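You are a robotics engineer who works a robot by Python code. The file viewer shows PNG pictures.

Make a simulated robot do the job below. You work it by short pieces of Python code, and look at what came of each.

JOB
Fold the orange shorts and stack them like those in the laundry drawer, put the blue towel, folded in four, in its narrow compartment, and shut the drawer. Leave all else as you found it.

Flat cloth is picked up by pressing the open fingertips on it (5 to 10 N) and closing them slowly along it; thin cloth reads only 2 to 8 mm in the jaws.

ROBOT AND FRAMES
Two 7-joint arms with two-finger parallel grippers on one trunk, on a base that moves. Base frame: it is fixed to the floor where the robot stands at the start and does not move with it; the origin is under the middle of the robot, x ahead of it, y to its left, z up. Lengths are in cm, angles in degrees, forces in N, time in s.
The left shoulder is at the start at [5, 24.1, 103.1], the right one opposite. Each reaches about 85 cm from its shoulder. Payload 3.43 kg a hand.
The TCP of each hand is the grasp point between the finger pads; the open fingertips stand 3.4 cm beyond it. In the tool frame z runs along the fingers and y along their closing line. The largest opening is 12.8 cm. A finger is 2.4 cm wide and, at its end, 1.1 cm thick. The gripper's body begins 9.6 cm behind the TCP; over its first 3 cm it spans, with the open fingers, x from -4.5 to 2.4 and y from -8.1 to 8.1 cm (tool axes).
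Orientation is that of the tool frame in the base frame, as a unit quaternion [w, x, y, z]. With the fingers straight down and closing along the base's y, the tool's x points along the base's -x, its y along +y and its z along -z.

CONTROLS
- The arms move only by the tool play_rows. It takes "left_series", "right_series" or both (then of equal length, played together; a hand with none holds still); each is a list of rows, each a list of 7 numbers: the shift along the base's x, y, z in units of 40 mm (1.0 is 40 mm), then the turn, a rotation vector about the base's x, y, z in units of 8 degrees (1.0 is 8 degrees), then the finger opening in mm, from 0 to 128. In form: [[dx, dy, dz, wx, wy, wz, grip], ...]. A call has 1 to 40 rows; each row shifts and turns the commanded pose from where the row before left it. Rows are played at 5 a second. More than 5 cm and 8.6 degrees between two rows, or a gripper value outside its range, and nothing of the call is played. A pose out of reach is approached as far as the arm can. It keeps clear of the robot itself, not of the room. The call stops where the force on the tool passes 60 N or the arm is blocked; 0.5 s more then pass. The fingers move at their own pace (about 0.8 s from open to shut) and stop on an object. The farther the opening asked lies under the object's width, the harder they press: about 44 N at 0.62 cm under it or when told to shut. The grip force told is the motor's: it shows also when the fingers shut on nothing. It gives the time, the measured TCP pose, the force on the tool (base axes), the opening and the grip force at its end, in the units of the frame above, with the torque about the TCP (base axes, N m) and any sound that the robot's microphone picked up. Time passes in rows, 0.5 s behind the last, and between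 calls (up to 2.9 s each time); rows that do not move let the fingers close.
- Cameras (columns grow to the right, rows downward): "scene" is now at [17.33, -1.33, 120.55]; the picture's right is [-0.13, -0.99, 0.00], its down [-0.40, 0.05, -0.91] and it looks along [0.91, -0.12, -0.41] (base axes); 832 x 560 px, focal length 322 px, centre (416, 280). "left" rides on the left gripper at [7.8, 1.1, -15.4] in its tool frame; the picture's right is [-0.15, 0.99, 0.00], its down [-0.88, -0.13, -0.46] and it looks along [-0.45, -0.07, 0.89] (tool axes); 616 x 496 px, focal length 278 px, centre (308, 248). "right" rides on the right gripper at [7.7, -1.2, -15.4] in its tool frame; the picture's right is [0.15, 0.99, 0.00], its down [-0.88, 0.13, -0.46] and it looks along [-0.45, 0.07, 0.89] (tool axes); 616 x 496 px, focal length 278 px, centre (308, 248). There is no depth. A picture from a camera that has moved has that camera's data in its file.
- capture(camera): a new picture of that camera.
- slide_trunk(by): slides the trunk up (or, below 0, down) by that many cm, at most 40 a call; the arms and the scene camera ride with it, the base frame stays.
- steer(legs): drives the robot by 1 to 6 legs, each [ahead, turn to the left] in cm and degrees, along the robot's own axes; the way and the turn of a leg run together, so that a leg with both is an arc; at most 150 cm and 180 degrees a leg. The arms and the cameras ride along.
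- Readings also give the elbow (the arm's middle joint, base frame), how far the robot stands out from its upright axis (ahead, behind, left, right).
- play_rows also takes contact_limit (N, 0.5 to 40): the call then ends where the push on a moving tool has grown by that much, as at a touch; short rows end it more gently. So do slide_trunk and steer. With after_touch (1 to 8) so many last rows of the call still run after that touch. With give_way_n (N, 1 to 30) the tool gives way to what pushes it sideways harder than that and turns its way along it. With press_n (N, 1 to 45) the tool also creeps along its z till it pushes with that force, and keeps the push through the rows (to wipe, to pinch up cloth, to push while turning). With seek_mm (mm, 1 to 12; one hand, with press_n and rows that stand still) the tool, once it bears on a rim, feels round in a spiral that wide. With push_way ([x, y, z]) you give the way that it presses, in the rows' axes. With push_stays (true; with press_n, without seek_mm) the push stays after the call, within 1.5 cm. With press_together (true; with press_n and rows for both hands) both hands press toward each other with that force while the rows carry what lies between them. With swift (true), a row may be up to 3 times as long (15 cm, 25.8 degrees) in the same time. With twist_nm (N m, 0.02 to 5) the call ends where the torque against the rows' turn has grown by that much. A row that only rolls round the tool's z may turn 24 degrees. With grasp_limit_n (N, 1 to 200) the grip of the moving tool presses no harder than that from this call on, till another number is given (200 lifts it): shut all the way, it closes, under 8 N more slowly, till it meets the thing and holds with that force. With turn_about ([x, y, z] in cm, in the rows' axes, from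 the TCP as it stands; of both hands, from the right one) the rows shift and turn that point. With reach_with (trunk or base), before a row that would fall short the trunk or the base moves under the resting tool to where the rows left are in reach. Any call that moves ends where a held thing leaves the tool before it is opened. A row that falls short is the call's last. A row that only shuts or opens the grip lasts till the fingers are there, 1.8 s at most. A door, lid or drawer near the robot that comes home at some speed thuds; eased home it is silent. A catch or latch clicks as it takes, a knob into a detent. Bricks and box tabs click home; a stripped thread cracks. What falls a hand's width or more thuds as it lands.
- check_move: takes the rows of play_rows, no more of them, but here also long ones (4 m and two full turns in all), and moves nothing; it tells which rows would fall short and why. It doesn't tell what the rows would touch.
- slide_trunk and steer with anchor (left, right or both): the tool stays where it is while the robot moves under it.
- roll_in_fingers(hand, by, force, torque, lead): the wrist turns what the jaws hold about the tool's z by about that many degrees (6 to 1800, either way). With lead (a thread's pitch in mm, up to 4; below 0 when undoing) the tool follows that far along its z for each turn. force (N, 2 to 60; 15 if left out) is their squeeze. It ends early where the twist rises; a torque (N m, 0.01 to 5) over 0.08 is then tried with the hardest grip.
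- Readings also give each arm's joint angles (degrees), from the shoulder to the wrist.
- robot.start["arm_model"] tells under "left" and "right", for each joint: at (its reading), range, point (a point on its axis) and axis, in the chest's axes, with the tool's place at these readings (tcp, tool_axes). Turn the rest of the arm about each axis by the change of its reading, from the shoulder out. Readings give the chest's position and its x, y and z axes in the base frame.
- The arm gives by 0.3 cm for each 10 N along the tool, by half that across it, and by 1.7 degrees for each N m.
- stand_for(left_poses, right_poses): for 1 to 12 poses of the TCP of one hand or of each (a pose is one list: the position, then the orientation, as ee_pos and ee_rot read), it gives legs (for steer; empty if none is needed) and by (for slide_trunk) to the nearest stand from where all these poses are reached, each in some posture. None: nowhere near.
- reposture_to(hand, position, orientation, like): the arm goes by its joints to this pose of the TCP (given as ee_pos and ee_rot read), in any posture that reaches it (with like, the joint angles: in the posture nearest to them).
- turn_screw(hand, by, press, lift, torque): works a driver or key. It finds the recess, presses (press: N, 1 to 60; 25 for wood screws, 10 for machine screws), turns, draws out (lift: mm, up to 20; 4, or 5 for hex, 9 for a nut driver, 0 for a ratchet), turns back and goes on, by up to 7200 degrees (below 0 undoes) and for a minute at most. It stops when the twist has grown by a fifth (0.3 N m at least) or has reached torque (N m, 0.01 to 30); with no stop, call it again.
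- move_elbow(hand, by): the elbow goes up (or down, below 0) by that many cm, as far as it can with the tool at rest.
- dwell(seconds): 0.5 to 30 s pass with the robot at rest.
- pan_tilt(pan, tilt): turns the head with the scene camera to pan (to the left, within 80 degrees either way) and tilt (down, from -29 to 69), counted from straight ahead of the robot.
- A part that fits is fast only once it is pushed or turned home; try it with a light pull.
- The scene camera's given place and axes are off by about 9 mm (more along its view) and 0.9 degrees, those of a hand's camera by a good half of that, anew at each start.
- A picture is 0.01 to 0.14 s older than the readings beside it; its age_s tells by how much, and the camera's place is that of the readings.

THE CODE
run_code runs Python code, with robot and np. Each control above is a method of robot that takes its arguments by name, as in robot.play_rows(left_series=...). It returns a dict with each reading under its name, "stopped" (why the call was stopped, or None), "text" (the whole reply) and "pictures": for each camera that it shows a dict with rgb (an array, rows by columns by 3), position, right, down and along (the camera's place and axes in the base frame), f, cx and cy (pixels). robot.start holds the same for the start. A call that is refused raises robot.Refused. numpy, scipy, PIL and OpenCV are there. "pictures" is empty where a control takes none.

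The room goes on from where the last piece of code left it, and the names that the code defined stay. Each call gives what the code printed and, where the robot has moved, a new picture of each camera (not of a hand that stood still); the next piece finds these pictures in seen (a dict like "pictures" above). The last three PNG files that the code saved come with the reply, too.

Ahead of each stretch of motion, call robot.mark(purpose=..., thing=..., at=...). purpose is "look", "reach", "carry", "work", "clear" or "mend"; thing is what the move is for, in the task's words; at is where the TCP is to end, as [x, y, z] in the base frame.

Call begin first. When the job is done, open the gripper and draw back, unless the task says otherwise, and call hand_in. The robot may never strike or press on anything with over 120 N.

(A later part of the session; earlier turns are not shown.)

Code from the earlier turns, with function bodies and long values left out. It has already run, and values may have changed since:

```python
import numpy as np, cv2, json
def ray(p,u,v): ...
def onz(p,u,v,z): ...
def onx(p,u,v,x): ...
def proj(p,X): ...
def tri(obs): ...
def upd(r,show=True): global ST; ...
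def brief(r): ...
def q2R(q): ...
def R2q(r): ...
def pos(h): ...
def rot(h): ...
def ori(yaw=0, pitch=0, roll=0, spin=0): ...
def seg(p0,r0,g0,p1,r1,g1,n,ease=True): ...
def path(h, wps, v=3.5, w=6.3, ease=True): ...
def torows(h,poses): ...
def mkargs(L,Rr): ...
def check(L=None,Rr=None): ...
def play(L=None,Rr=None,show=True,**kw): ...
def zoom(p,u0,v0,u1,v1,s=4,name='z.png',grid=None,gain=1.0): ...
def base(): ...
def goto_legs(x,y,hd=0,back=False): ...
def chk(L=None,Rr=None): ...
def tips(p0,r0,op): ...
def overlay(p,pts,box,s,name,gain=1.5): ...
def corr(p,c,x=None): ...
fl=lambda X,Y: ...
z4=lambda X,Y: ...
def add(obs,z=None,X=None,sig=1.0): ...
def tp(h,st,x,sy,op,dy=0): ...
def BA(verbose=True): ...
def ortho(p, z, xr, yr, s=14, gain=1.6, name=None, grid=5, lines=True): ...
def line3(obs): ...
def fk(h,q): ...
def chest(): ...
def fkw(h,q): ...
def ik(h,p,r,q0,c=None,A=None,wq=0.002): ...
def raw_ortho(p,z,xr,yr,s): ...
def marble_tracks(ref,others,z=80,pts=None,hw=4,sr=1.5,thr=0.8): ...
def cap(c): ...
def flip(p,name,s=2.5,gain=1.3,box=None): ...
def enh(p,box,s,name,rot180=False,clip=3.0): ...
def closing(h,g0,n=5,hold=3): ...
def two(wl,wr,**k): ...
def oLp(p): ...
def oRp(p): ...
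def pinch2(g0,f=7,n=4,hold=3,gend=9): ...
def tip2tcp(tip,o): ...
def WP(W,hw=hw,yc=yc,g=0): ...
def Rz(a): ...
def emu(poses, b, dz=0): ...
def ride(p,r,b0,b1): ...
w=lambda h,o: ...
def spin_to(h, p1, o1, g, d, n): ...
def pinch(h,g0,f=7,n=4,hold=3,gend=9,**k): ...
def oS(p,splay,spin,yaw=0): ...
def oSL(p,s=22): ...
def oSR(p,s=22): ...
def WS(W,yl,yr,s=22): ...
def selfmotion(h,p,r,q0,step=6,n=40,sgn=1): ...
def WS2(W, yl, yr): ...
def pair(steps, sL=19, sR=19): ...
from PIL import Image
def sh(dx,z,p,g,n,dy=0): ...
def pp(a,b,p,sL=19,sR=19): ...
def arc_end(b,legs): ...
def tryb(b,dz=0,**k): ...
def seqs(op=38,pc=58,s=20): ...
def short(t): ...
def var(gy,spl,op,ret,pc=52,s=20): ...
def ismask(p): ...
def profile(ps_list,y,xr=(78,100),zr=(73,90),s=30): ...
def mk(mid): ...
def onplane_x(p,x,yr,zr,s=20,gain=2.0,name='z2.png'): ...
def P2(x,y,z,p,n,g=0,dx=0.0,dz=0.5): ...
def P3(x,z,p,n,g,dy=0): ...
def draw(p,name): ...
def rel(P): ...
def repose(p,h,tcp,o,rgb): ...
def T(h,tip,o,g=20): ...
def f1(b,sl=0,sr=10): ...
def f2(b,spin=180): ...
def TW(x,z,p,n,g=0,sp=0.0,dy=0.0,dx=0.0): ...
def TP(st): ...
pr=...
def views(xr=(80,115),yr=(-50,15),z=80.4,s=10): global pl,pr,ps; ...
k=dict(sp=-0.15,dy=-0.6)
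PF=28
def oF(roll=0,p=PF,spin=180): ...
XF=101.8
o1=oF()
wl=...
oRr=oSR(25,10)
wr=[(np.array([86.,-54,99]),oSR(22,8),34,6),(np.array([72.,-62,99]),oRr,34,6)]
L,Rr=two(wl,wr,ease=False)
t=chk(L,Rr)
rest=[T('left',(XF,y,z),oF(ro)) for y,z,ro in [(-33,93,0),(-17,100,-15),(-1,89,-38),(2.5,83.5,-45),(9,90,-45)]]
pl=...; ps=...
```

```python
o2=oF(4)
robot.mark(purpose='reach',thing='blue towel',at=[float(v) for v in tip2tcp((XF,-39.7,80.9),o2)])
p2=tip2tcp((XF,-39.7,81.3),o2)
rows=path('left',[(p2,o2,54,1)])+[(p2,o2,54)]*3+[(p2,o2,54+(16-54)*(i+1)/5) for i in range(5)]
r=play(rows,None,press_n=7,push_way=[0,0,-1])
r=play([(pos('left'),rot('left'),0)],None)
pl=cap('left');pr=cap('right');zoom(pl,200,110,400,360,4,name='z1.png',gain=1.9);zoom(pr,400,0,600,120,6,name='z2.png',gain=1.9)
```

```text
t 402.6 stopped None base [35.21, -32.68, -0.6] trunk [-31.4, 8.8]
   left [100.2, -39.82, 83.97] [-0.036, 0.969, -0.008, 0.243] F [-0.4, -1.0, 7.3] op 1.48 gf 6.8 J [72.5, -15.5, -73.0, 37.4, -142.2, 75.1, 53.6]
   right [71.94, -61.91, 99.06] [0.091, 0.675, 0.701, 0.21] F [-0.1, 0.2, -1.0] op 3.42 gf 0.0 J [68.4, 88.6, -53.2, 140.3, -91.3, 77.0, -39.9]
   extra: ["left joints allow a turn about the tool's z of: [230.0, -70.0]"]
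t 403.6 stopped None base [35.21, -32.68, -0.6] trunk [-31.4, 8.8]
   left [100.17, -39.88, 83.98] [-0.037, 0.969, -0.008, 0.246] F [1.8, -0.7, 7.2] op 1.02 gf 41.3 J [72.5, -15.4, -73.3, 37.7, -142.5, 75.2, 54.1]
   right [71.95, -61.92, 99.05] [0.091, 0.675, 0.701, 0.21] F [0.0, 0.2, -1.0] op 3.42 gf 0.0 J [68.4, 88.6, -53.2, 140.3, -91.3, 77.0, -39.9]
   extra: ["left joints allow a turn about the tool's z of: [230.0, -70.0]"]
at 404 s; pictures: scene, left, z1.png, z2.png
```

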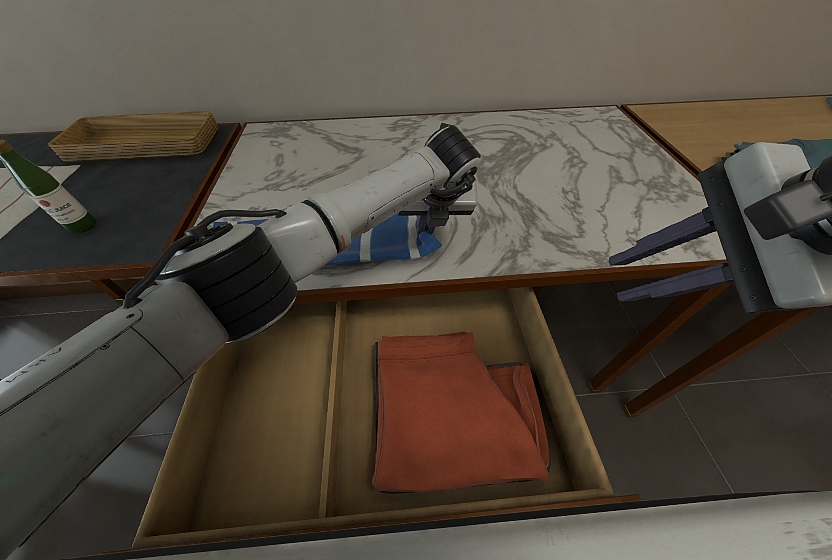

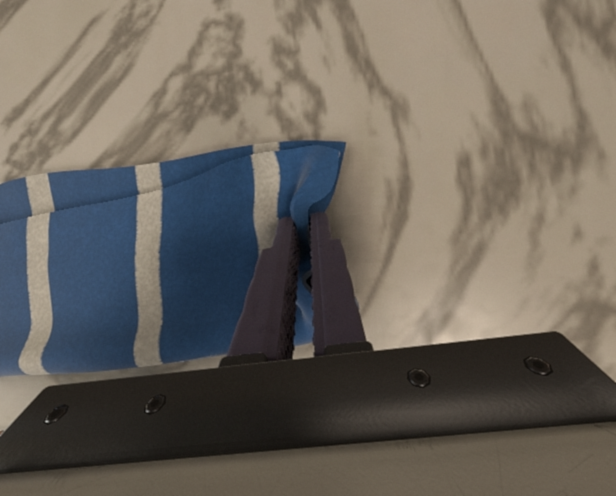

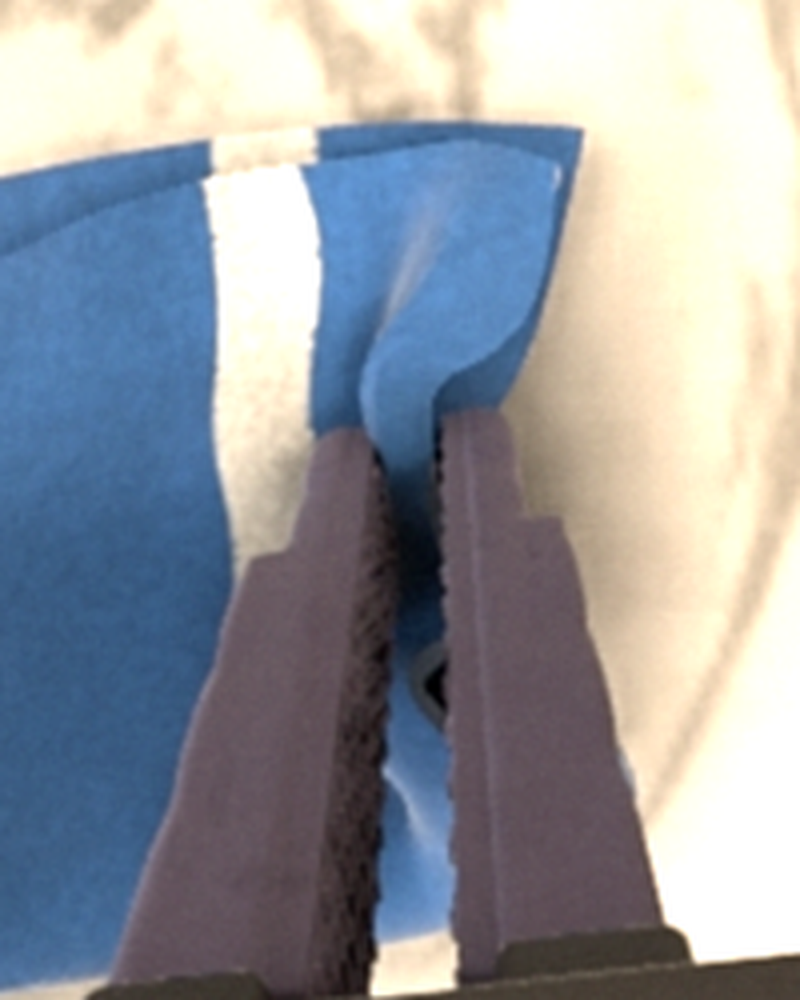

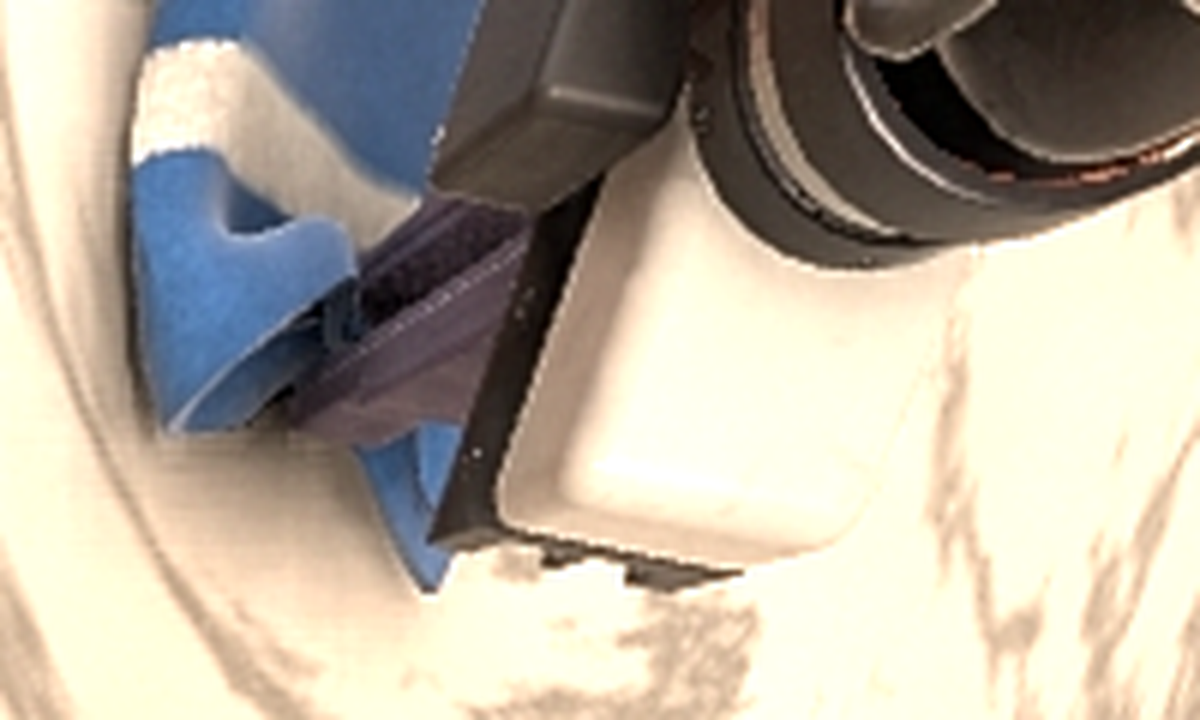

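```python
def W(x,y,z,ro,n,g=0,p=PF): 
    o=oF(ro,p);return (tip2tcp((x,y,z),o),o,g,n)
L=path('left',[W(XF,-39.6,84,2,2),W(XF,-37,90,-2,3),W(XF,-31.5,96,-7,3),W(XF,-24,99.3,-12,3),W(XF,-17,99.5,-17,3)],ease=False)
t=chk(L,None);print(t)
if t.startswith('every'):
    robot.mark(purpose='work',thing='blue towel',at=[float(v) for v in L[-1][0]])
    r=play(L,None);ps=cap('scene');pl=cap('left');pr=cap('right')
```

```text
every row is in reach
t 407.1 stopped None base [35.21, -32.68, -0.6] trunk [-31.4, 8.7]
   left [100.19, -16.06, 101.99] [0.145, 0.961, 0.036, 0.234] F [-1.6, -1.8, -0.3] op 0.53 gf 44.2 J [76.2, 32.5, -52.4, 80.7, -114.0, 85.3, 43.7]
   right [72.01, -61.92, 99.03] [0.09, 0.675, 0.702, 0.21] F [-0.5, -0.7, -1.1] op 3.42 gf 0.0 J [68.4, 88.6, -53.2, 140.3, -91.3, 77.0, -39.9]
   extra: ["left joints allow a turn about the tool's z of: [220.0, -150.0]"]
at 408 s; pictures: scene, left
```

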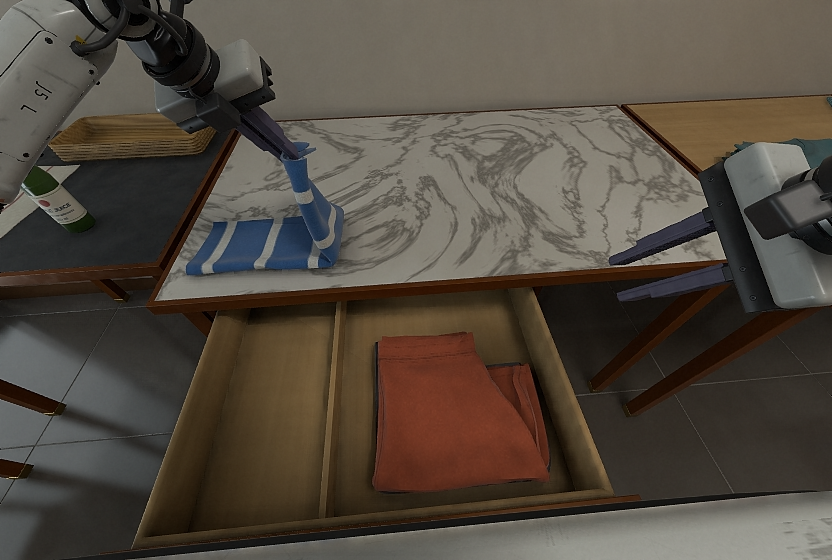

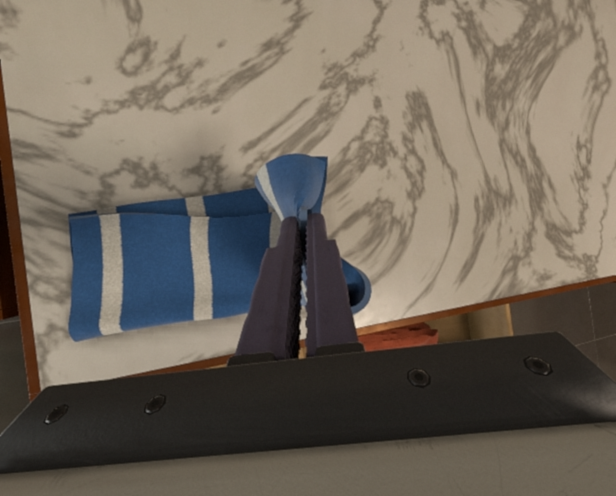

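```python
zoom(ps,170,120,370,290,5,name='z1.png',gain=1.9,grid=20);zoom(pl,230,130,390,330,5,name='z2.png',gain=1.9)
ortho(pl,80.4,(86,116),(-30,14),s=22,gain=1.6,name='z3.png')
```

```text
at 408 s; pictures: z1.png, z2.png, z3.png
```

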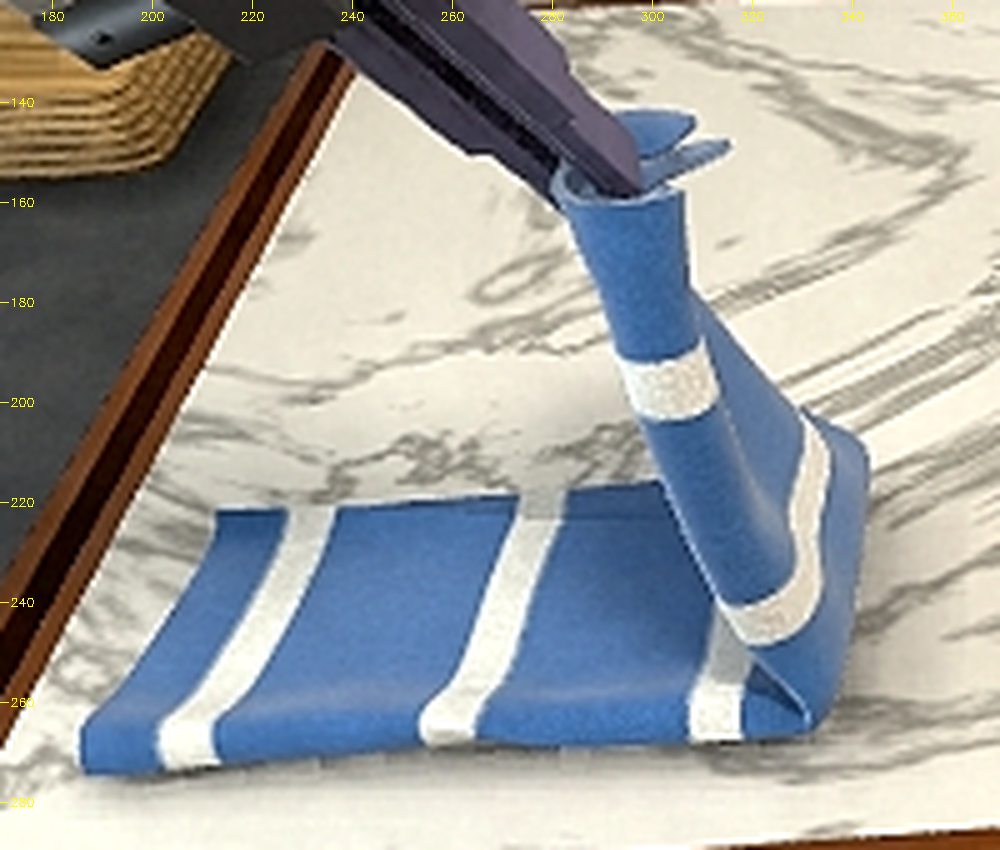

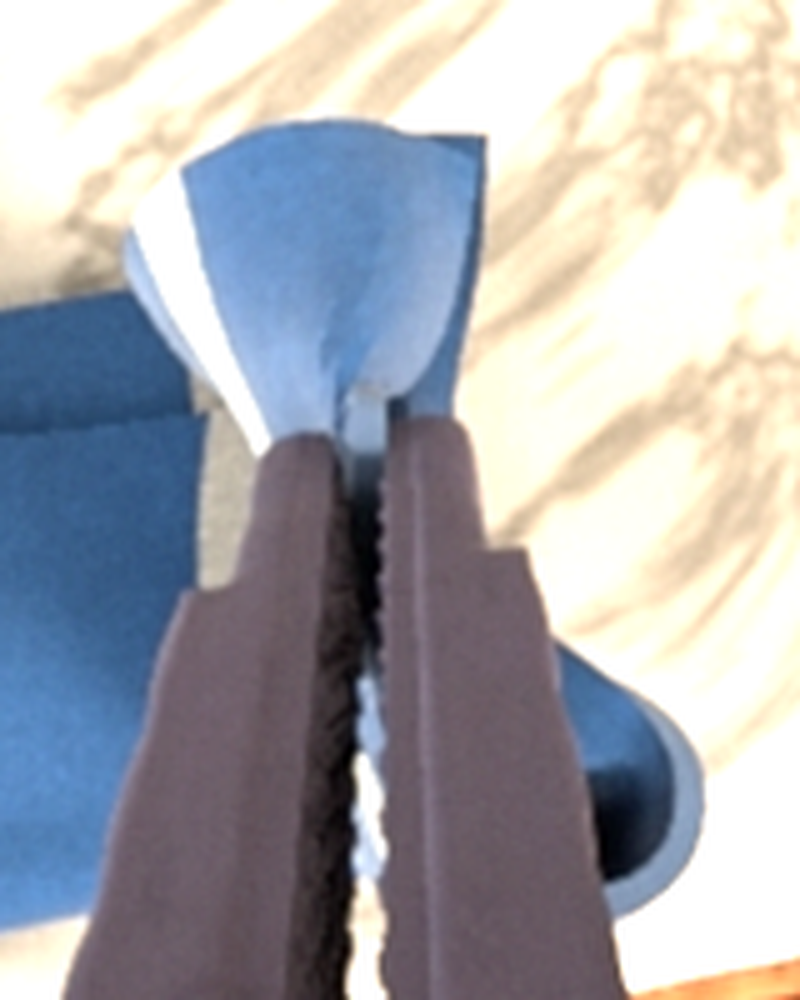

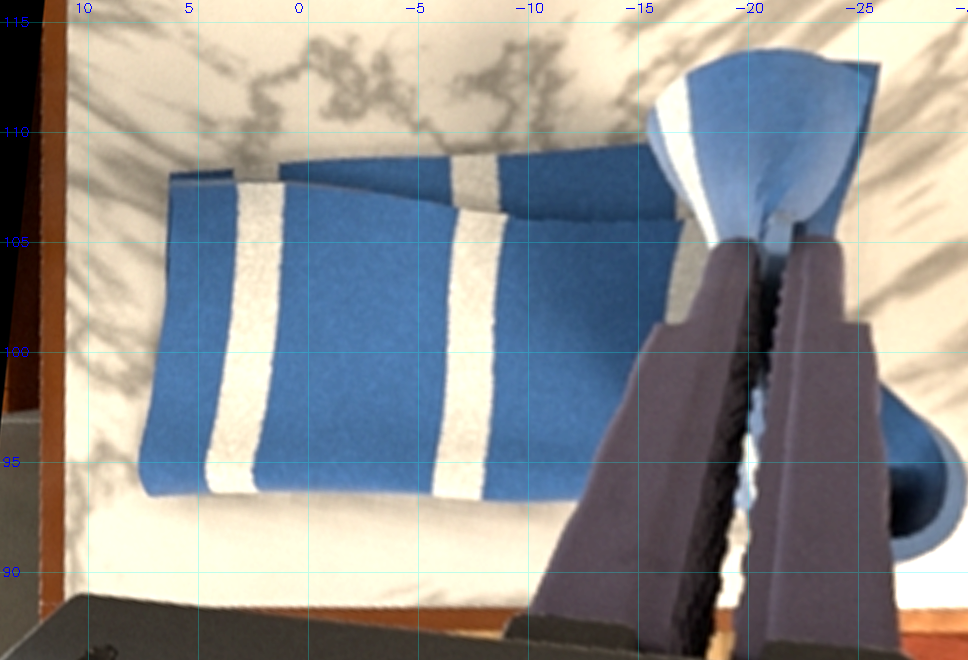

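```python
L=path('left',[W(101.6,-9,96.5,-26,3),W(101.4,-2,90.3,-36,3),W(101.2,2.2,85.0,-44,3)],ease=False)
t=chk(L,None);print(t)
if t.startswith('every'):
    robot.mark(purpose='work',thing='blue towel',at=[float(v) for v in L[-1][0]])
    r=play(L,None);ps=cap('scene');pl=cap('left');pr=cap('right')
    zoom(ps,150,180,350,290,6,name='z1.png',gain=1.9,grid=20);ortho(pl,81,(86,116),(-30,14),s=22,gain=1.6,name='z3.png')
```

```text
every row is in reach
t 410.0 stopped None base [35.21, -32.68, -0.6] trunk [-31.4, 8.7]
   left [99.51, 4.21, 87.13] [0.365, 0.899, 0.089, 0.227] F [-0.4, -2.6, 0.3] op 0.52 gf 44.1 J [50.0, 47.5, -32.8, 53.6, -79.6, 69.3, -3.8]
   right [72.0, -61.93, 99.03] [0.09, 0.675, 0.702, 0.21] F [0.4, -0.5, -0.5] op 3.42 gf 0.0 J [68.4, 88.6, -53.2, 140.3, -91.3, 77.0, -39.9]
   extra: ["left joints allow a turn about the tool's z of: [160.0, -180.0]"]
at 410 s; pictures: scene, left, z1.png, z3.png
```

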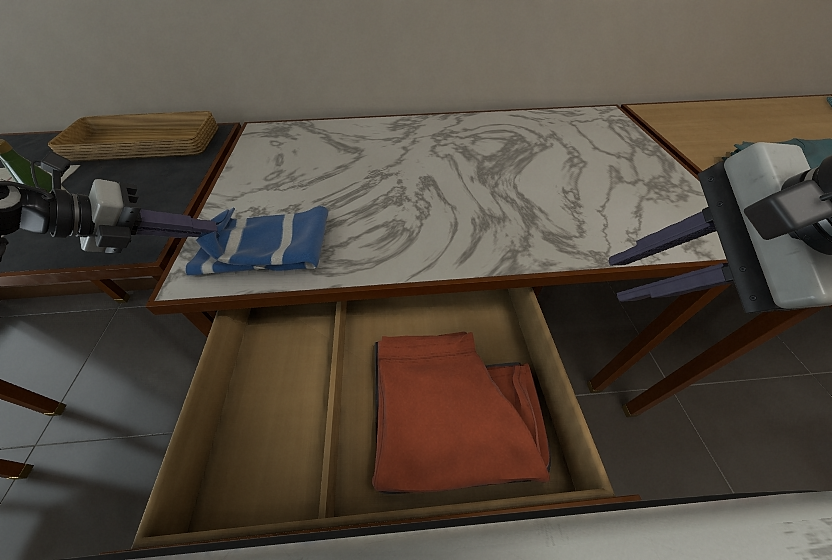

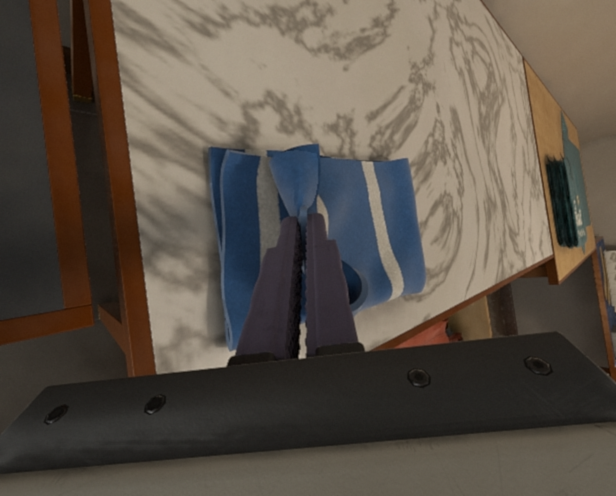

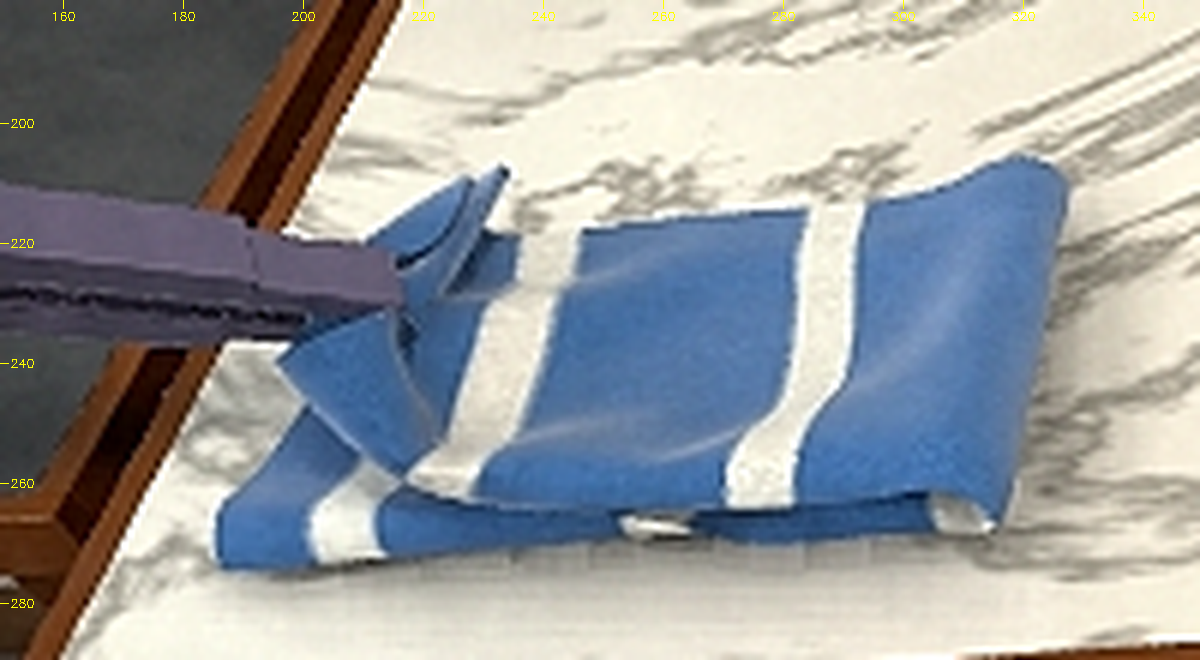

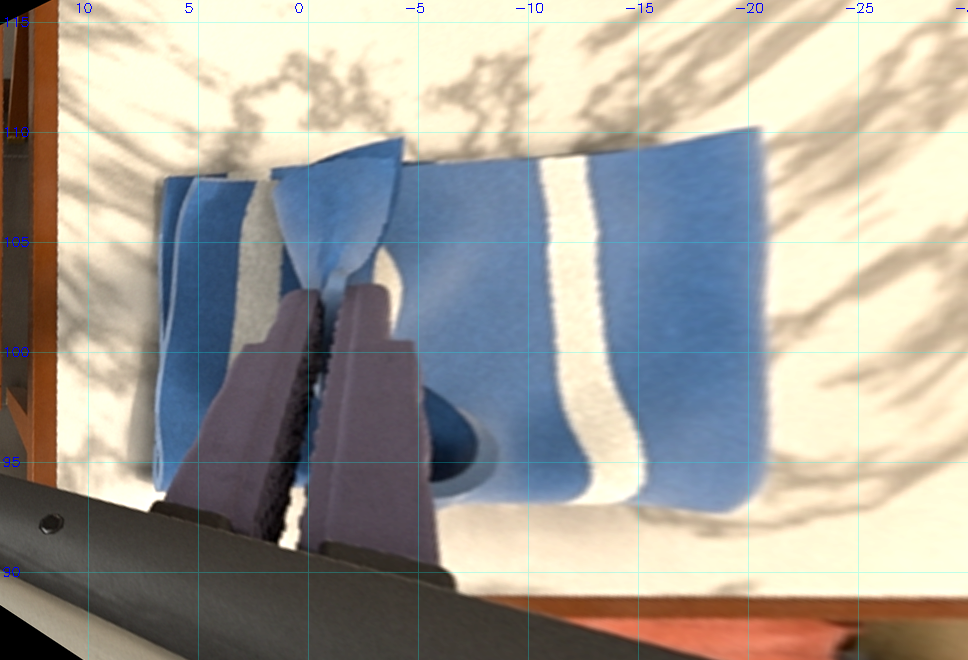

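```python
print(np.round(onz(ps,287,232,81.4),1),np.round(tri([(ps,288.5,213.5),(pl,368,161)])[0],1))
L=path('left',[W(101.2,4.0,83.8,-47,2)],ease=False)
robot.mark(purpose='work',thing='blue towel',at=[float(v) for v in L[-1][0]])
L2=[W(101.2,4.0,83.8,-47,2),W(101.2,4.4,83.9,-47,2,g=22),W(101.0,7.0,84.3,-47,2,g=26),W(100.5,10.0,86.5,-45,2,g=28),W(99,7,94,-32,3,g=40)]
L=path('left',L2,ease=False);t=chk(L,None);print(t)
if t.startswith('every'):
    r=play(L,None);ps=cap('scene');pl=cap('left');pr=cap('right')
    zoom(ps,150,180,350,290,6,name='z1.png',gain=1.9,grid=20);ortho(pl,81,(86,116),(-30,14),s=22,gain=1.6,name='z3.png')
```

```text
[103.2 -10.6  81.4] [108.4 -10.3  82.1]
every row is in reach
t 412.9 stopped None base [35.21, -32.67, -0.6] trunk [-31.4, 8.7]
   left [97.46, 8.62, 96.53] [0.266, 0.933, 0.069, 0.232] F [-0.6, -1.1, 0.6] op 4.02 gf 0.1 J [59.2, 56.3, -35.1, 64.9, -88.1, 78.2, 6.8]
   right [72.02, -61.89, 99.03] [0.09, 0.675, 0.702, 0.21] F [0.9, -0.7, 0.3] op 3.42 gf 0.1 J [68.4, 88.6, -53.2, 140.3, -91.3, 77.0, -39.9]
   extra: ["left joints allow a turn about the tool's z of: [170.0, -160.0]"]
at 413 s; pictures: scene, left, z1.png, z3.png
```

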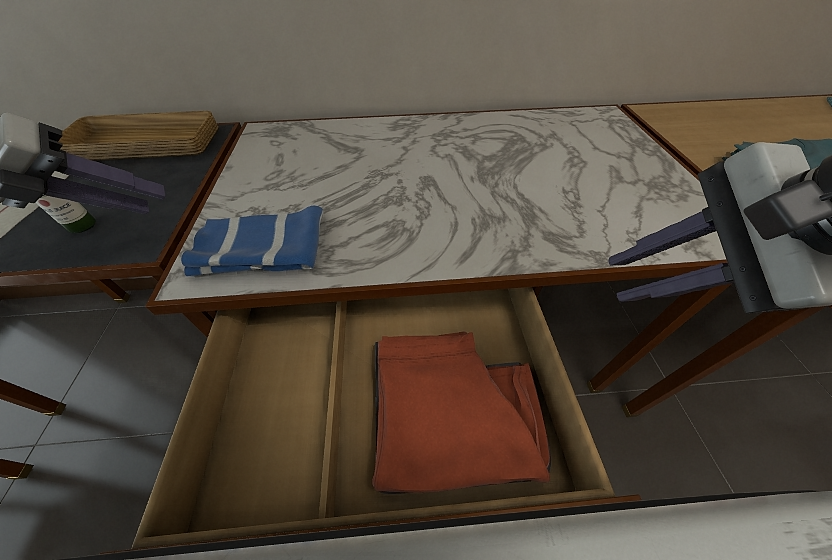

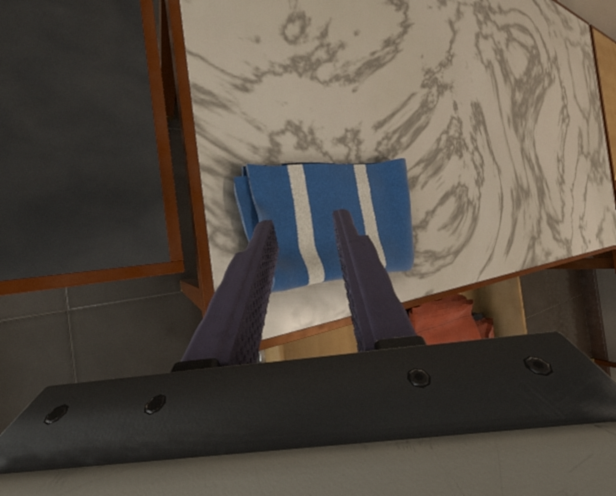

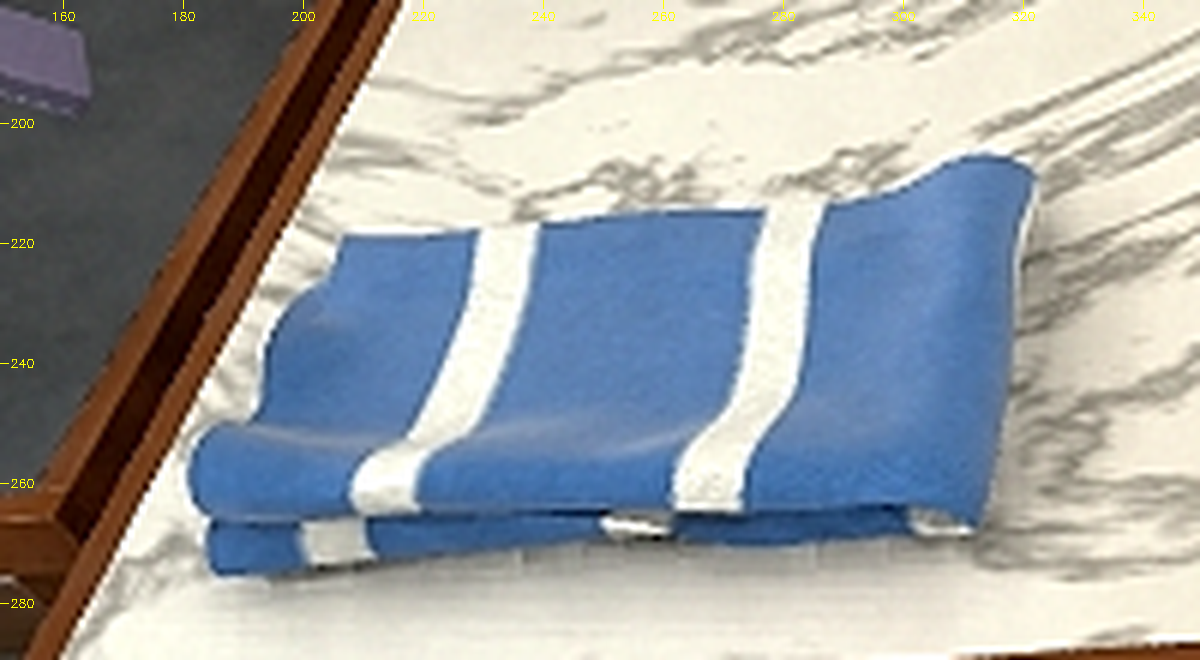

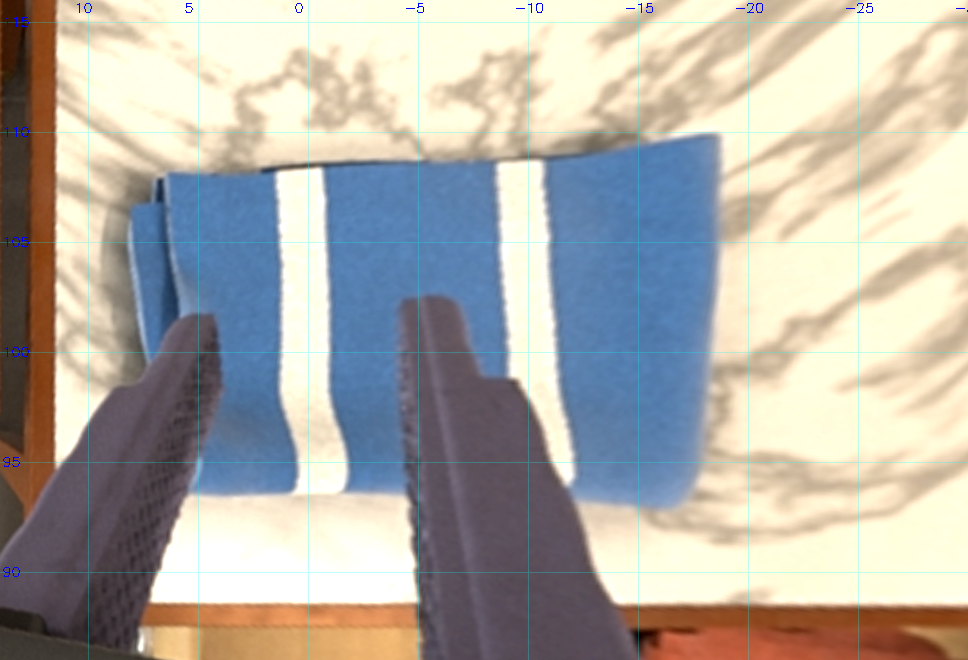

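```python
print([np.round(onz(ps,u,v,81.7),1) for u,v in [(321.5,210),(318.5,225),(317.5,240),(315,260)]])
print([np.round(onz(pl,u,v,z),1) for u,v,z in [(411,215,82.5),(411,215,81.7)]])
PT=18
o3=oF(6,PT);YT=-15.6;XT=101.4
L=path('left',[W(100,-6,93,-14,3,g=56,p=22),W(XT,YT+0.3,87,5,4,g=64,p=PT),W(XT,YT,84.3,6,2,g=64,p=PT)],ease=False)
t=chk(L,None);print(t)
if t.startswith('every'):
    robot.mark(purpose='reach',thing='blue towel',at=[float(v) for v in L[-1][0]])
    r=play(L,None);ps=cap('scene');pl=cap('left');pr=cap('right')
    ortho(pl,81.7,(86,116),(-30,10),s=22,gain=1.6,name='z3.png');zoom(pr,400,0,600,120,6,name='z2.png',gain=1.9)
```

```text
[array([109.4, -17.3,  81.7]), array([104.4, -17.2,  81.7]), array([ 99.7, -17.4,  81.7]), array([ 94.1, -17.5,  81.7])]
[array([100.9, -16.7,  82.5]), array([101. , -17.7,  81.7])]
every row is in reach
t 415.1 stopped None base [35.21, -32.68, -0.6] trunk [-31.4, 8.7]
   left [100.38, -16.03, 87.52] [-0.05, 0.986, -0.01, 0.156] F [-0.9, -0.5, 0.8] op 6.42 gf 0.1 J [72.9, 20.5, -67.1, 66.1, -127.7, 88.2, 39.3]
   right [72.0, -61.92, 99.03] [0.09, 0.675, 0.702, 0.21] F [-0.4, -0.4, -0.8] op 3.42 gf 0.1 J [68.4, 88.6, -53.2, 140.3, -91.3, 77.0, -39.9]
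   extra: ["left joints allow a turn about the tool's z of: [220.0, -150.0]"]
at 415 s; pictures: scene, left, z3.png, z2.png
```

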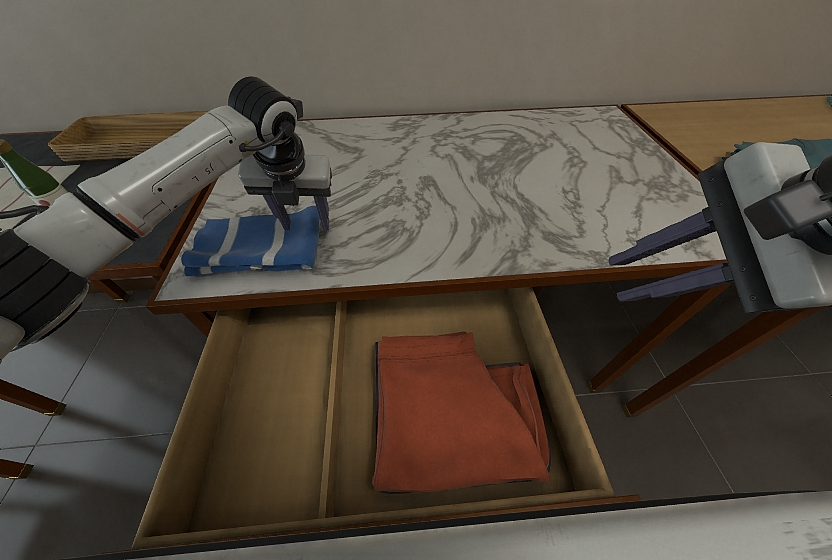

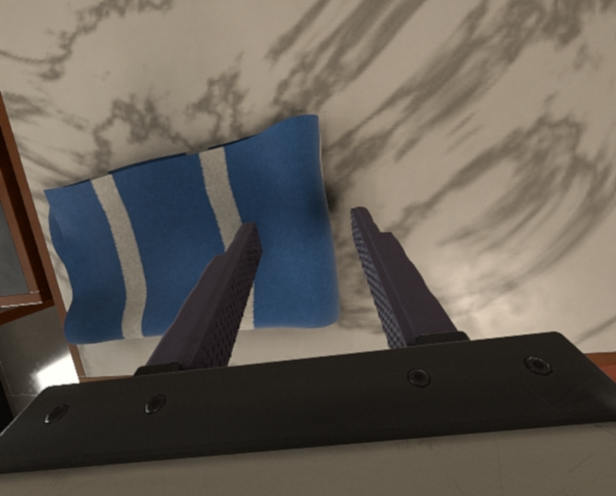

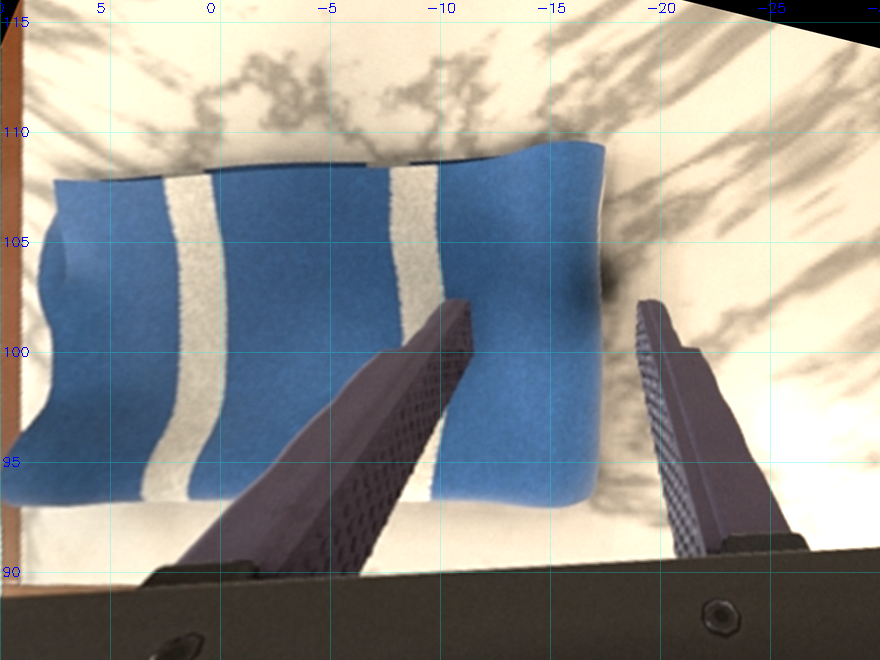

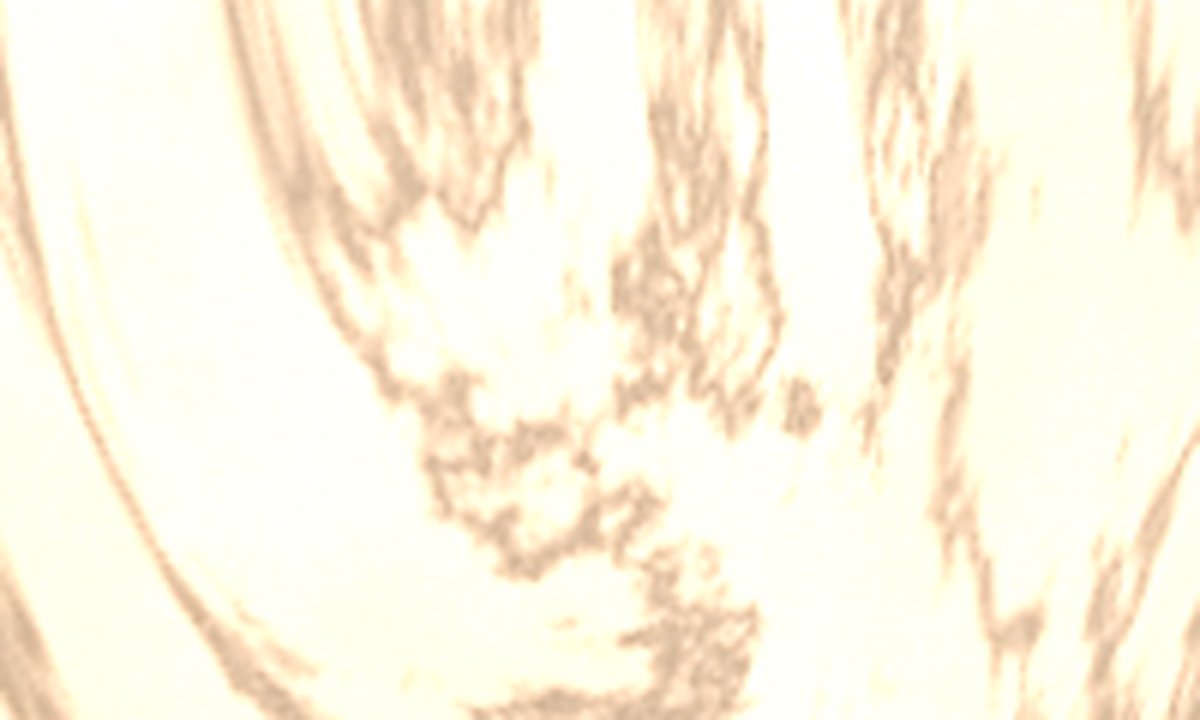

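```python
p3=tip2tcp((XT,YT,81.3),o3)
robot.mark(purpose='reach',thing='blue towel',at=[float(v) for v in p3])
r=play(path('left',[(p3,o3,64,3)]),None)
p3=pos('left');o3_=rot('left')
rows=[(p3,o3_,64)]*3+[(p3,o3_,64+(24-64)*(i+1)/5) for i in range(5)]
r=play(rows,None,press_n=7,push_way=[0,0,-1])
r=play([(pos('left'),rot('left'),0)],None)
pl=cap('left');ps=cap('scene');zoom(pl,150,90,400,360,4,name='z1.png',gain=1.9);zoom(ps,170,180,350,290,6,name='z2.png',gain=1.9)
```

```text
t 416.1 stopped None base [35.21, -32.68, -0.6] trunk [-31.4, 8.7]
   left [100.39, -15.88, 84.63] [-0.051, 0.986, -0.01, 0.156] F [-0.6, -0.8, 3.3] op 6.42 gf 0.0 J [70.5, 20.4, -68.1, 64.9, -128.8, 85.0, 39.5]
   right [71.99, -61.93, 99.04] [0.09, 0.675, 0.702, 0.21] F [-0.5, -0.2, -0.7] op 3.42 gf 0.0 J [68.4, 88.6, -53.2, 140.3, -91.3, 77.0, -39.9]
   extra: ["left joints allow a turn about the tool's z of: [220.0, -150.0]"]
t 419.1 stopped stopped in row 8 (left hand): the held thing left the tool; the commanded pose is now the measured one base [35.21, -32.68, -0.6] trunk [-31.4, 8.7]
   left [100.41, -15.76, 84.71] [-0.059, 0.986, -0.006, 0.158] F [-0.3, -1.7, 4.2] op 2.25 gf 4.7 J [70.8, 20.0, -68.6, 64.8, -129.5, 85.5, 40.2]
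   right [71.97, -61.94, 99.03] [0.09, 0.675, 0.702, 0.21] F [-0.6, 0.2, -0.9] op 3.42 gf 0.1 J [68.4, 88.6, -53.2, 140.3, -91.3, 77.0, -39.9]
   extra: ["left joints allow a turn about the tool's z of: [220.0, -150.0]", 'stopped in row 8 (left hand): the held thing left the tool; the commanded pose is now the measured one']
t 420.4 stopped None base [35.21, -32.68, -0.6] trunk [-31.4, 8.7]
   left [100.49, -15.72, 84.81] [-0.061, 0.986, -0.006, 0.158] F [-1.3, -0.1, 7.7] op 1.35 gf 43.4 J [70.9, 19.9, -68.6, 64.4, -129.6, 85.5, 40.1]
   right [71.95, -61.93, 99.05] [0.091, 0.675, 0.701, 0.21] F [-0.7, 0.4, -0.7] op 3.42 gf 0.1 J [68.4, 88.6, -53.2, 140.3, -91.3, 77.0, -39.9]
   extra: ["left joints allow a turn about the tool's z of: [220.0, -150.0]"]
at 420 s; pictures: scene, left, z1.png, z2.png
```

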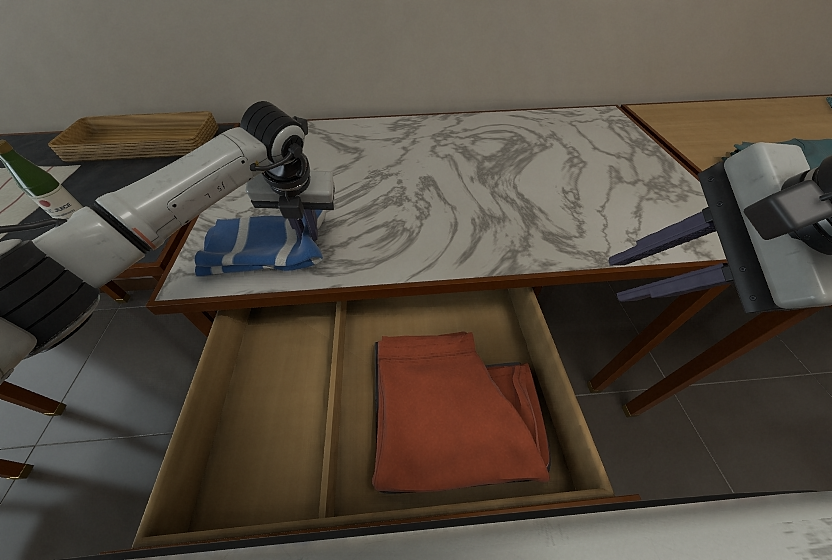

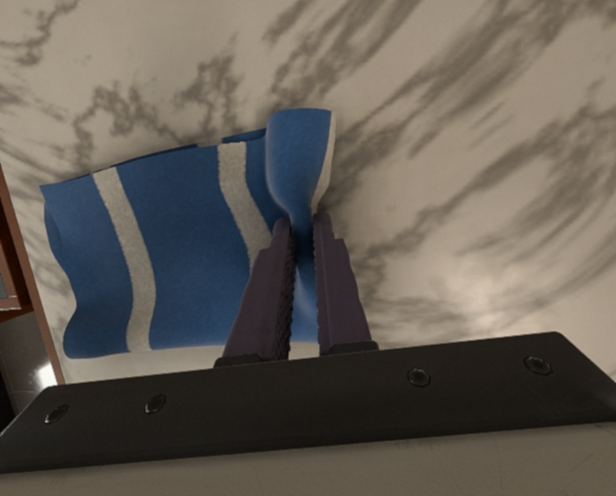

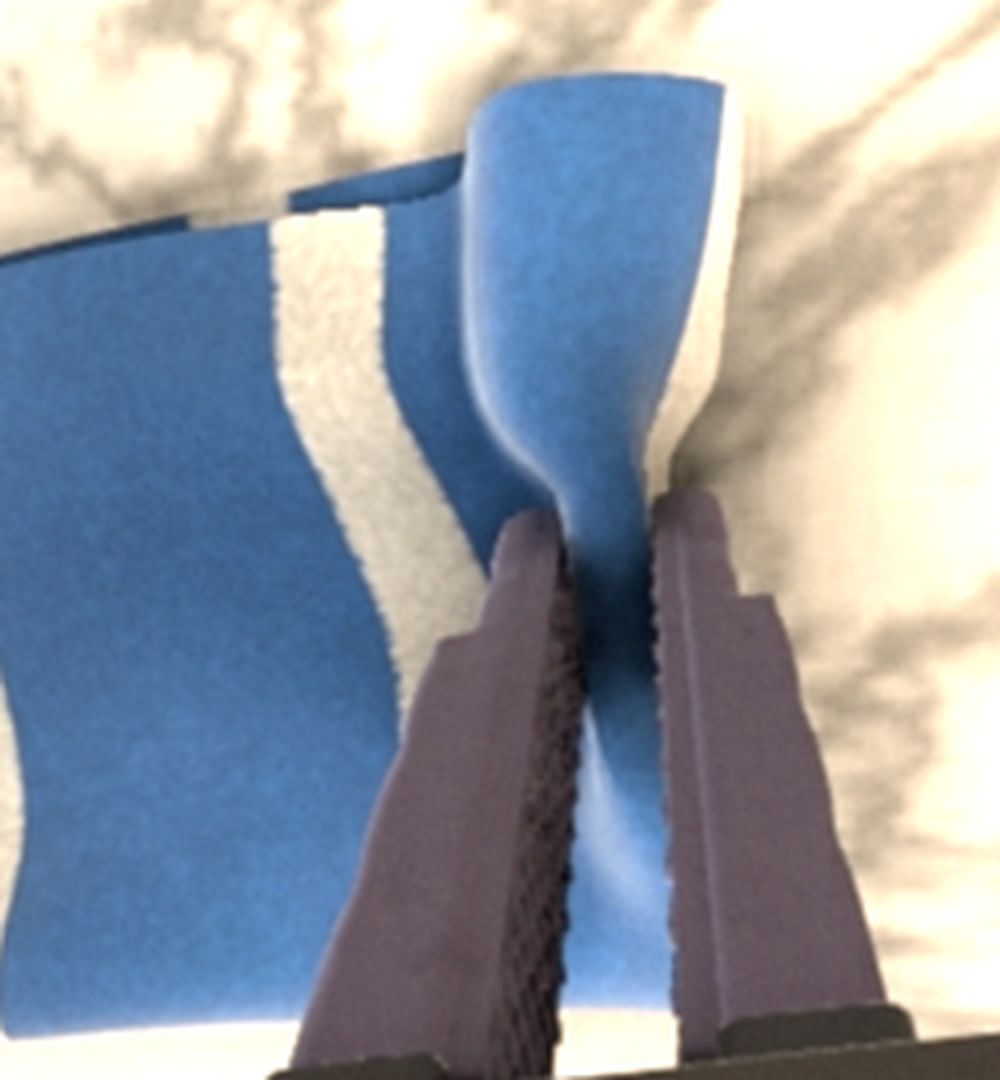

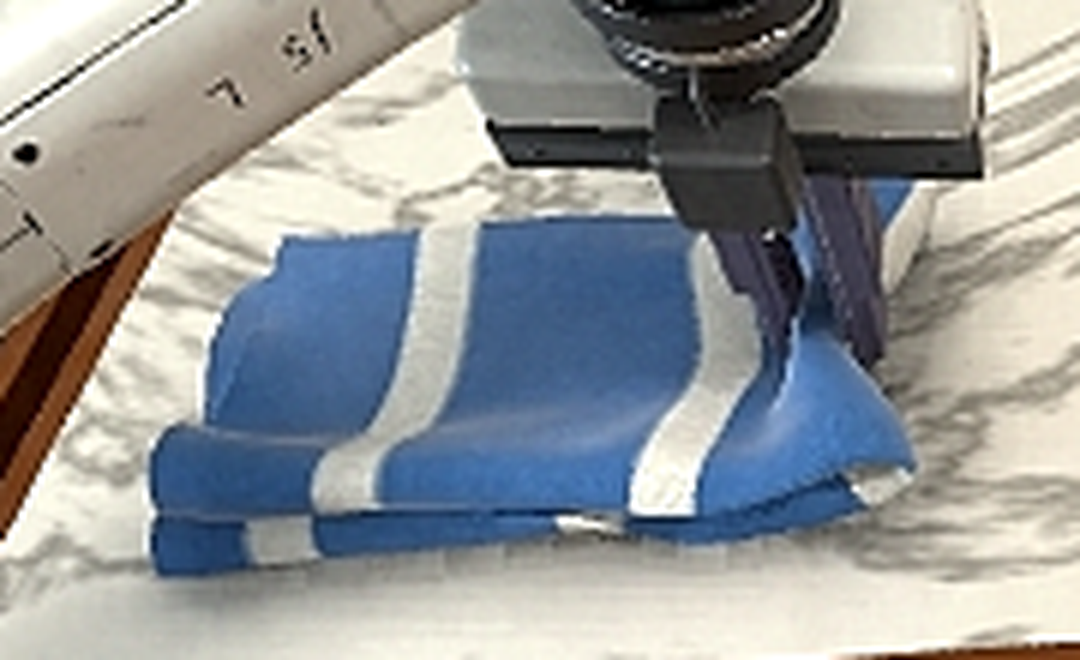

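```python
def W2(x,y,z,yaw,ro,n,g=0,p=PT):
    o=Rz(yaw)*oF(ro,p);return (tip2tcp((x,y,z),o),o,g,n)
L=path('left',[W2(101.4,-14.8,85.5,0,3,2),W2(101.2,-11.5,94,0,-4,3),W2(100.5,-6.5,101.5,0,-10,3),W2(98.5,-5.5,105,-18,-14,3),W2(92,-7.5,105.5,-90,-20,11)],ease=False)
t=chk(L,None);print(t)
if t.startswith('every'):
    robot.mark(purpose='carry',thing='blue towel',at=[float(v) for v in L[-1][0]])
    r=play(L,None);ps=cap('scene');pl=cap('left');pr=cap('right')
    zoom(ps,140,60,340,290,4,name='z2.png',gain=1.9,grid=20)
```

```text
left hand would fall short: row 20, 21, 22 (row 20: joint 6 at its end (1 is at the shoulder); short by 0.4 cm and 6.0 degrees; no clear posture reaches the last pose from here; it does with the base 10.0 cm ahead and 0.0 to the left; it does with the tool turned by [3.0, -29.0, 9.0] degrees about the base axes; with reach_with the robot looks for a place from which the rows are in reach)
at 420 s; pictures: scene
```

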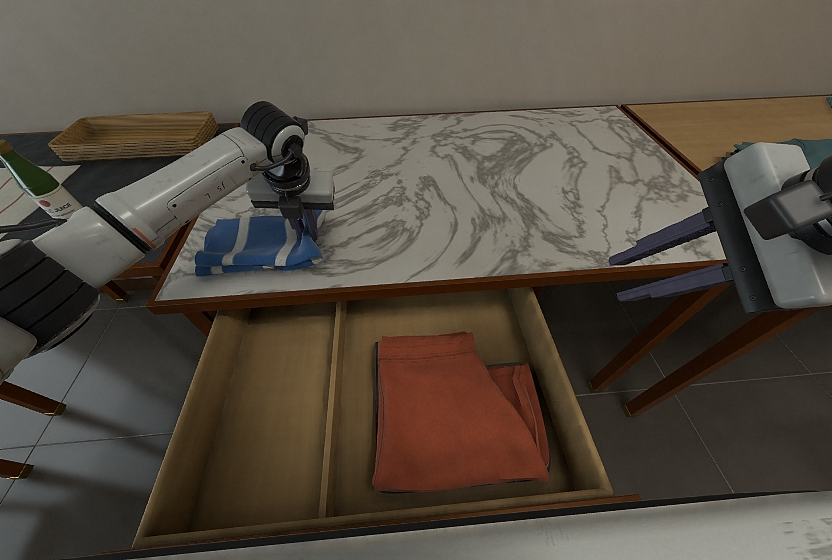

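```python
L=path('left',[W2(101.4,-14.8,85.5,0,7,2),W2(101.2,-11.5,94,0,9,3),W2(100.5,-6.5,101.5,0,11,3),W2(98.5,-5.5,105,-18,13,3),W2(92,-7.5,105.5,-90,20,11)],ease=False)
t=chk(L,None);print(t)
if t.startswith('every'):
    robot.mark(purpose='carry',thing='blue towel',at=[float(v) for v in L[-1][0]])
    r=play(L,None);ps=cap('scene');pl=cap('left');pr=cap('right')
    zoom(ps,140,60,340,290,4,name='z2.png',gain=1.9,grid=20)
```

```text
every row is in reach
t 425.2 stopped None base [35.21, -32.68, -0.6] trunk [-31.4, 8.7]
   left [90.87, -6.49, 108.24] [0.011, -0.668, 0.709, -0.227] F [0.7, -1.0, 0.8] op 1.21 gf 36.9 J [84.0, 51.2, -52.5, 89.6, -91.4, 96.6, -55.9]
   right [72.01, -61.92, 99.03] [0.09, 0.675, 0.702, 0.21] F [-0.6, -0.2, -1.4] op 3.42 gf 0.1 J [68.4, 88.6, -53.2, 140.3, -91.3, 77.0, -39.9]
   extra: ["left joints allow a turn about the tool's z of: [110.0, -230.0]"]
at 427 s; pictures: scene, left, z2.png
```

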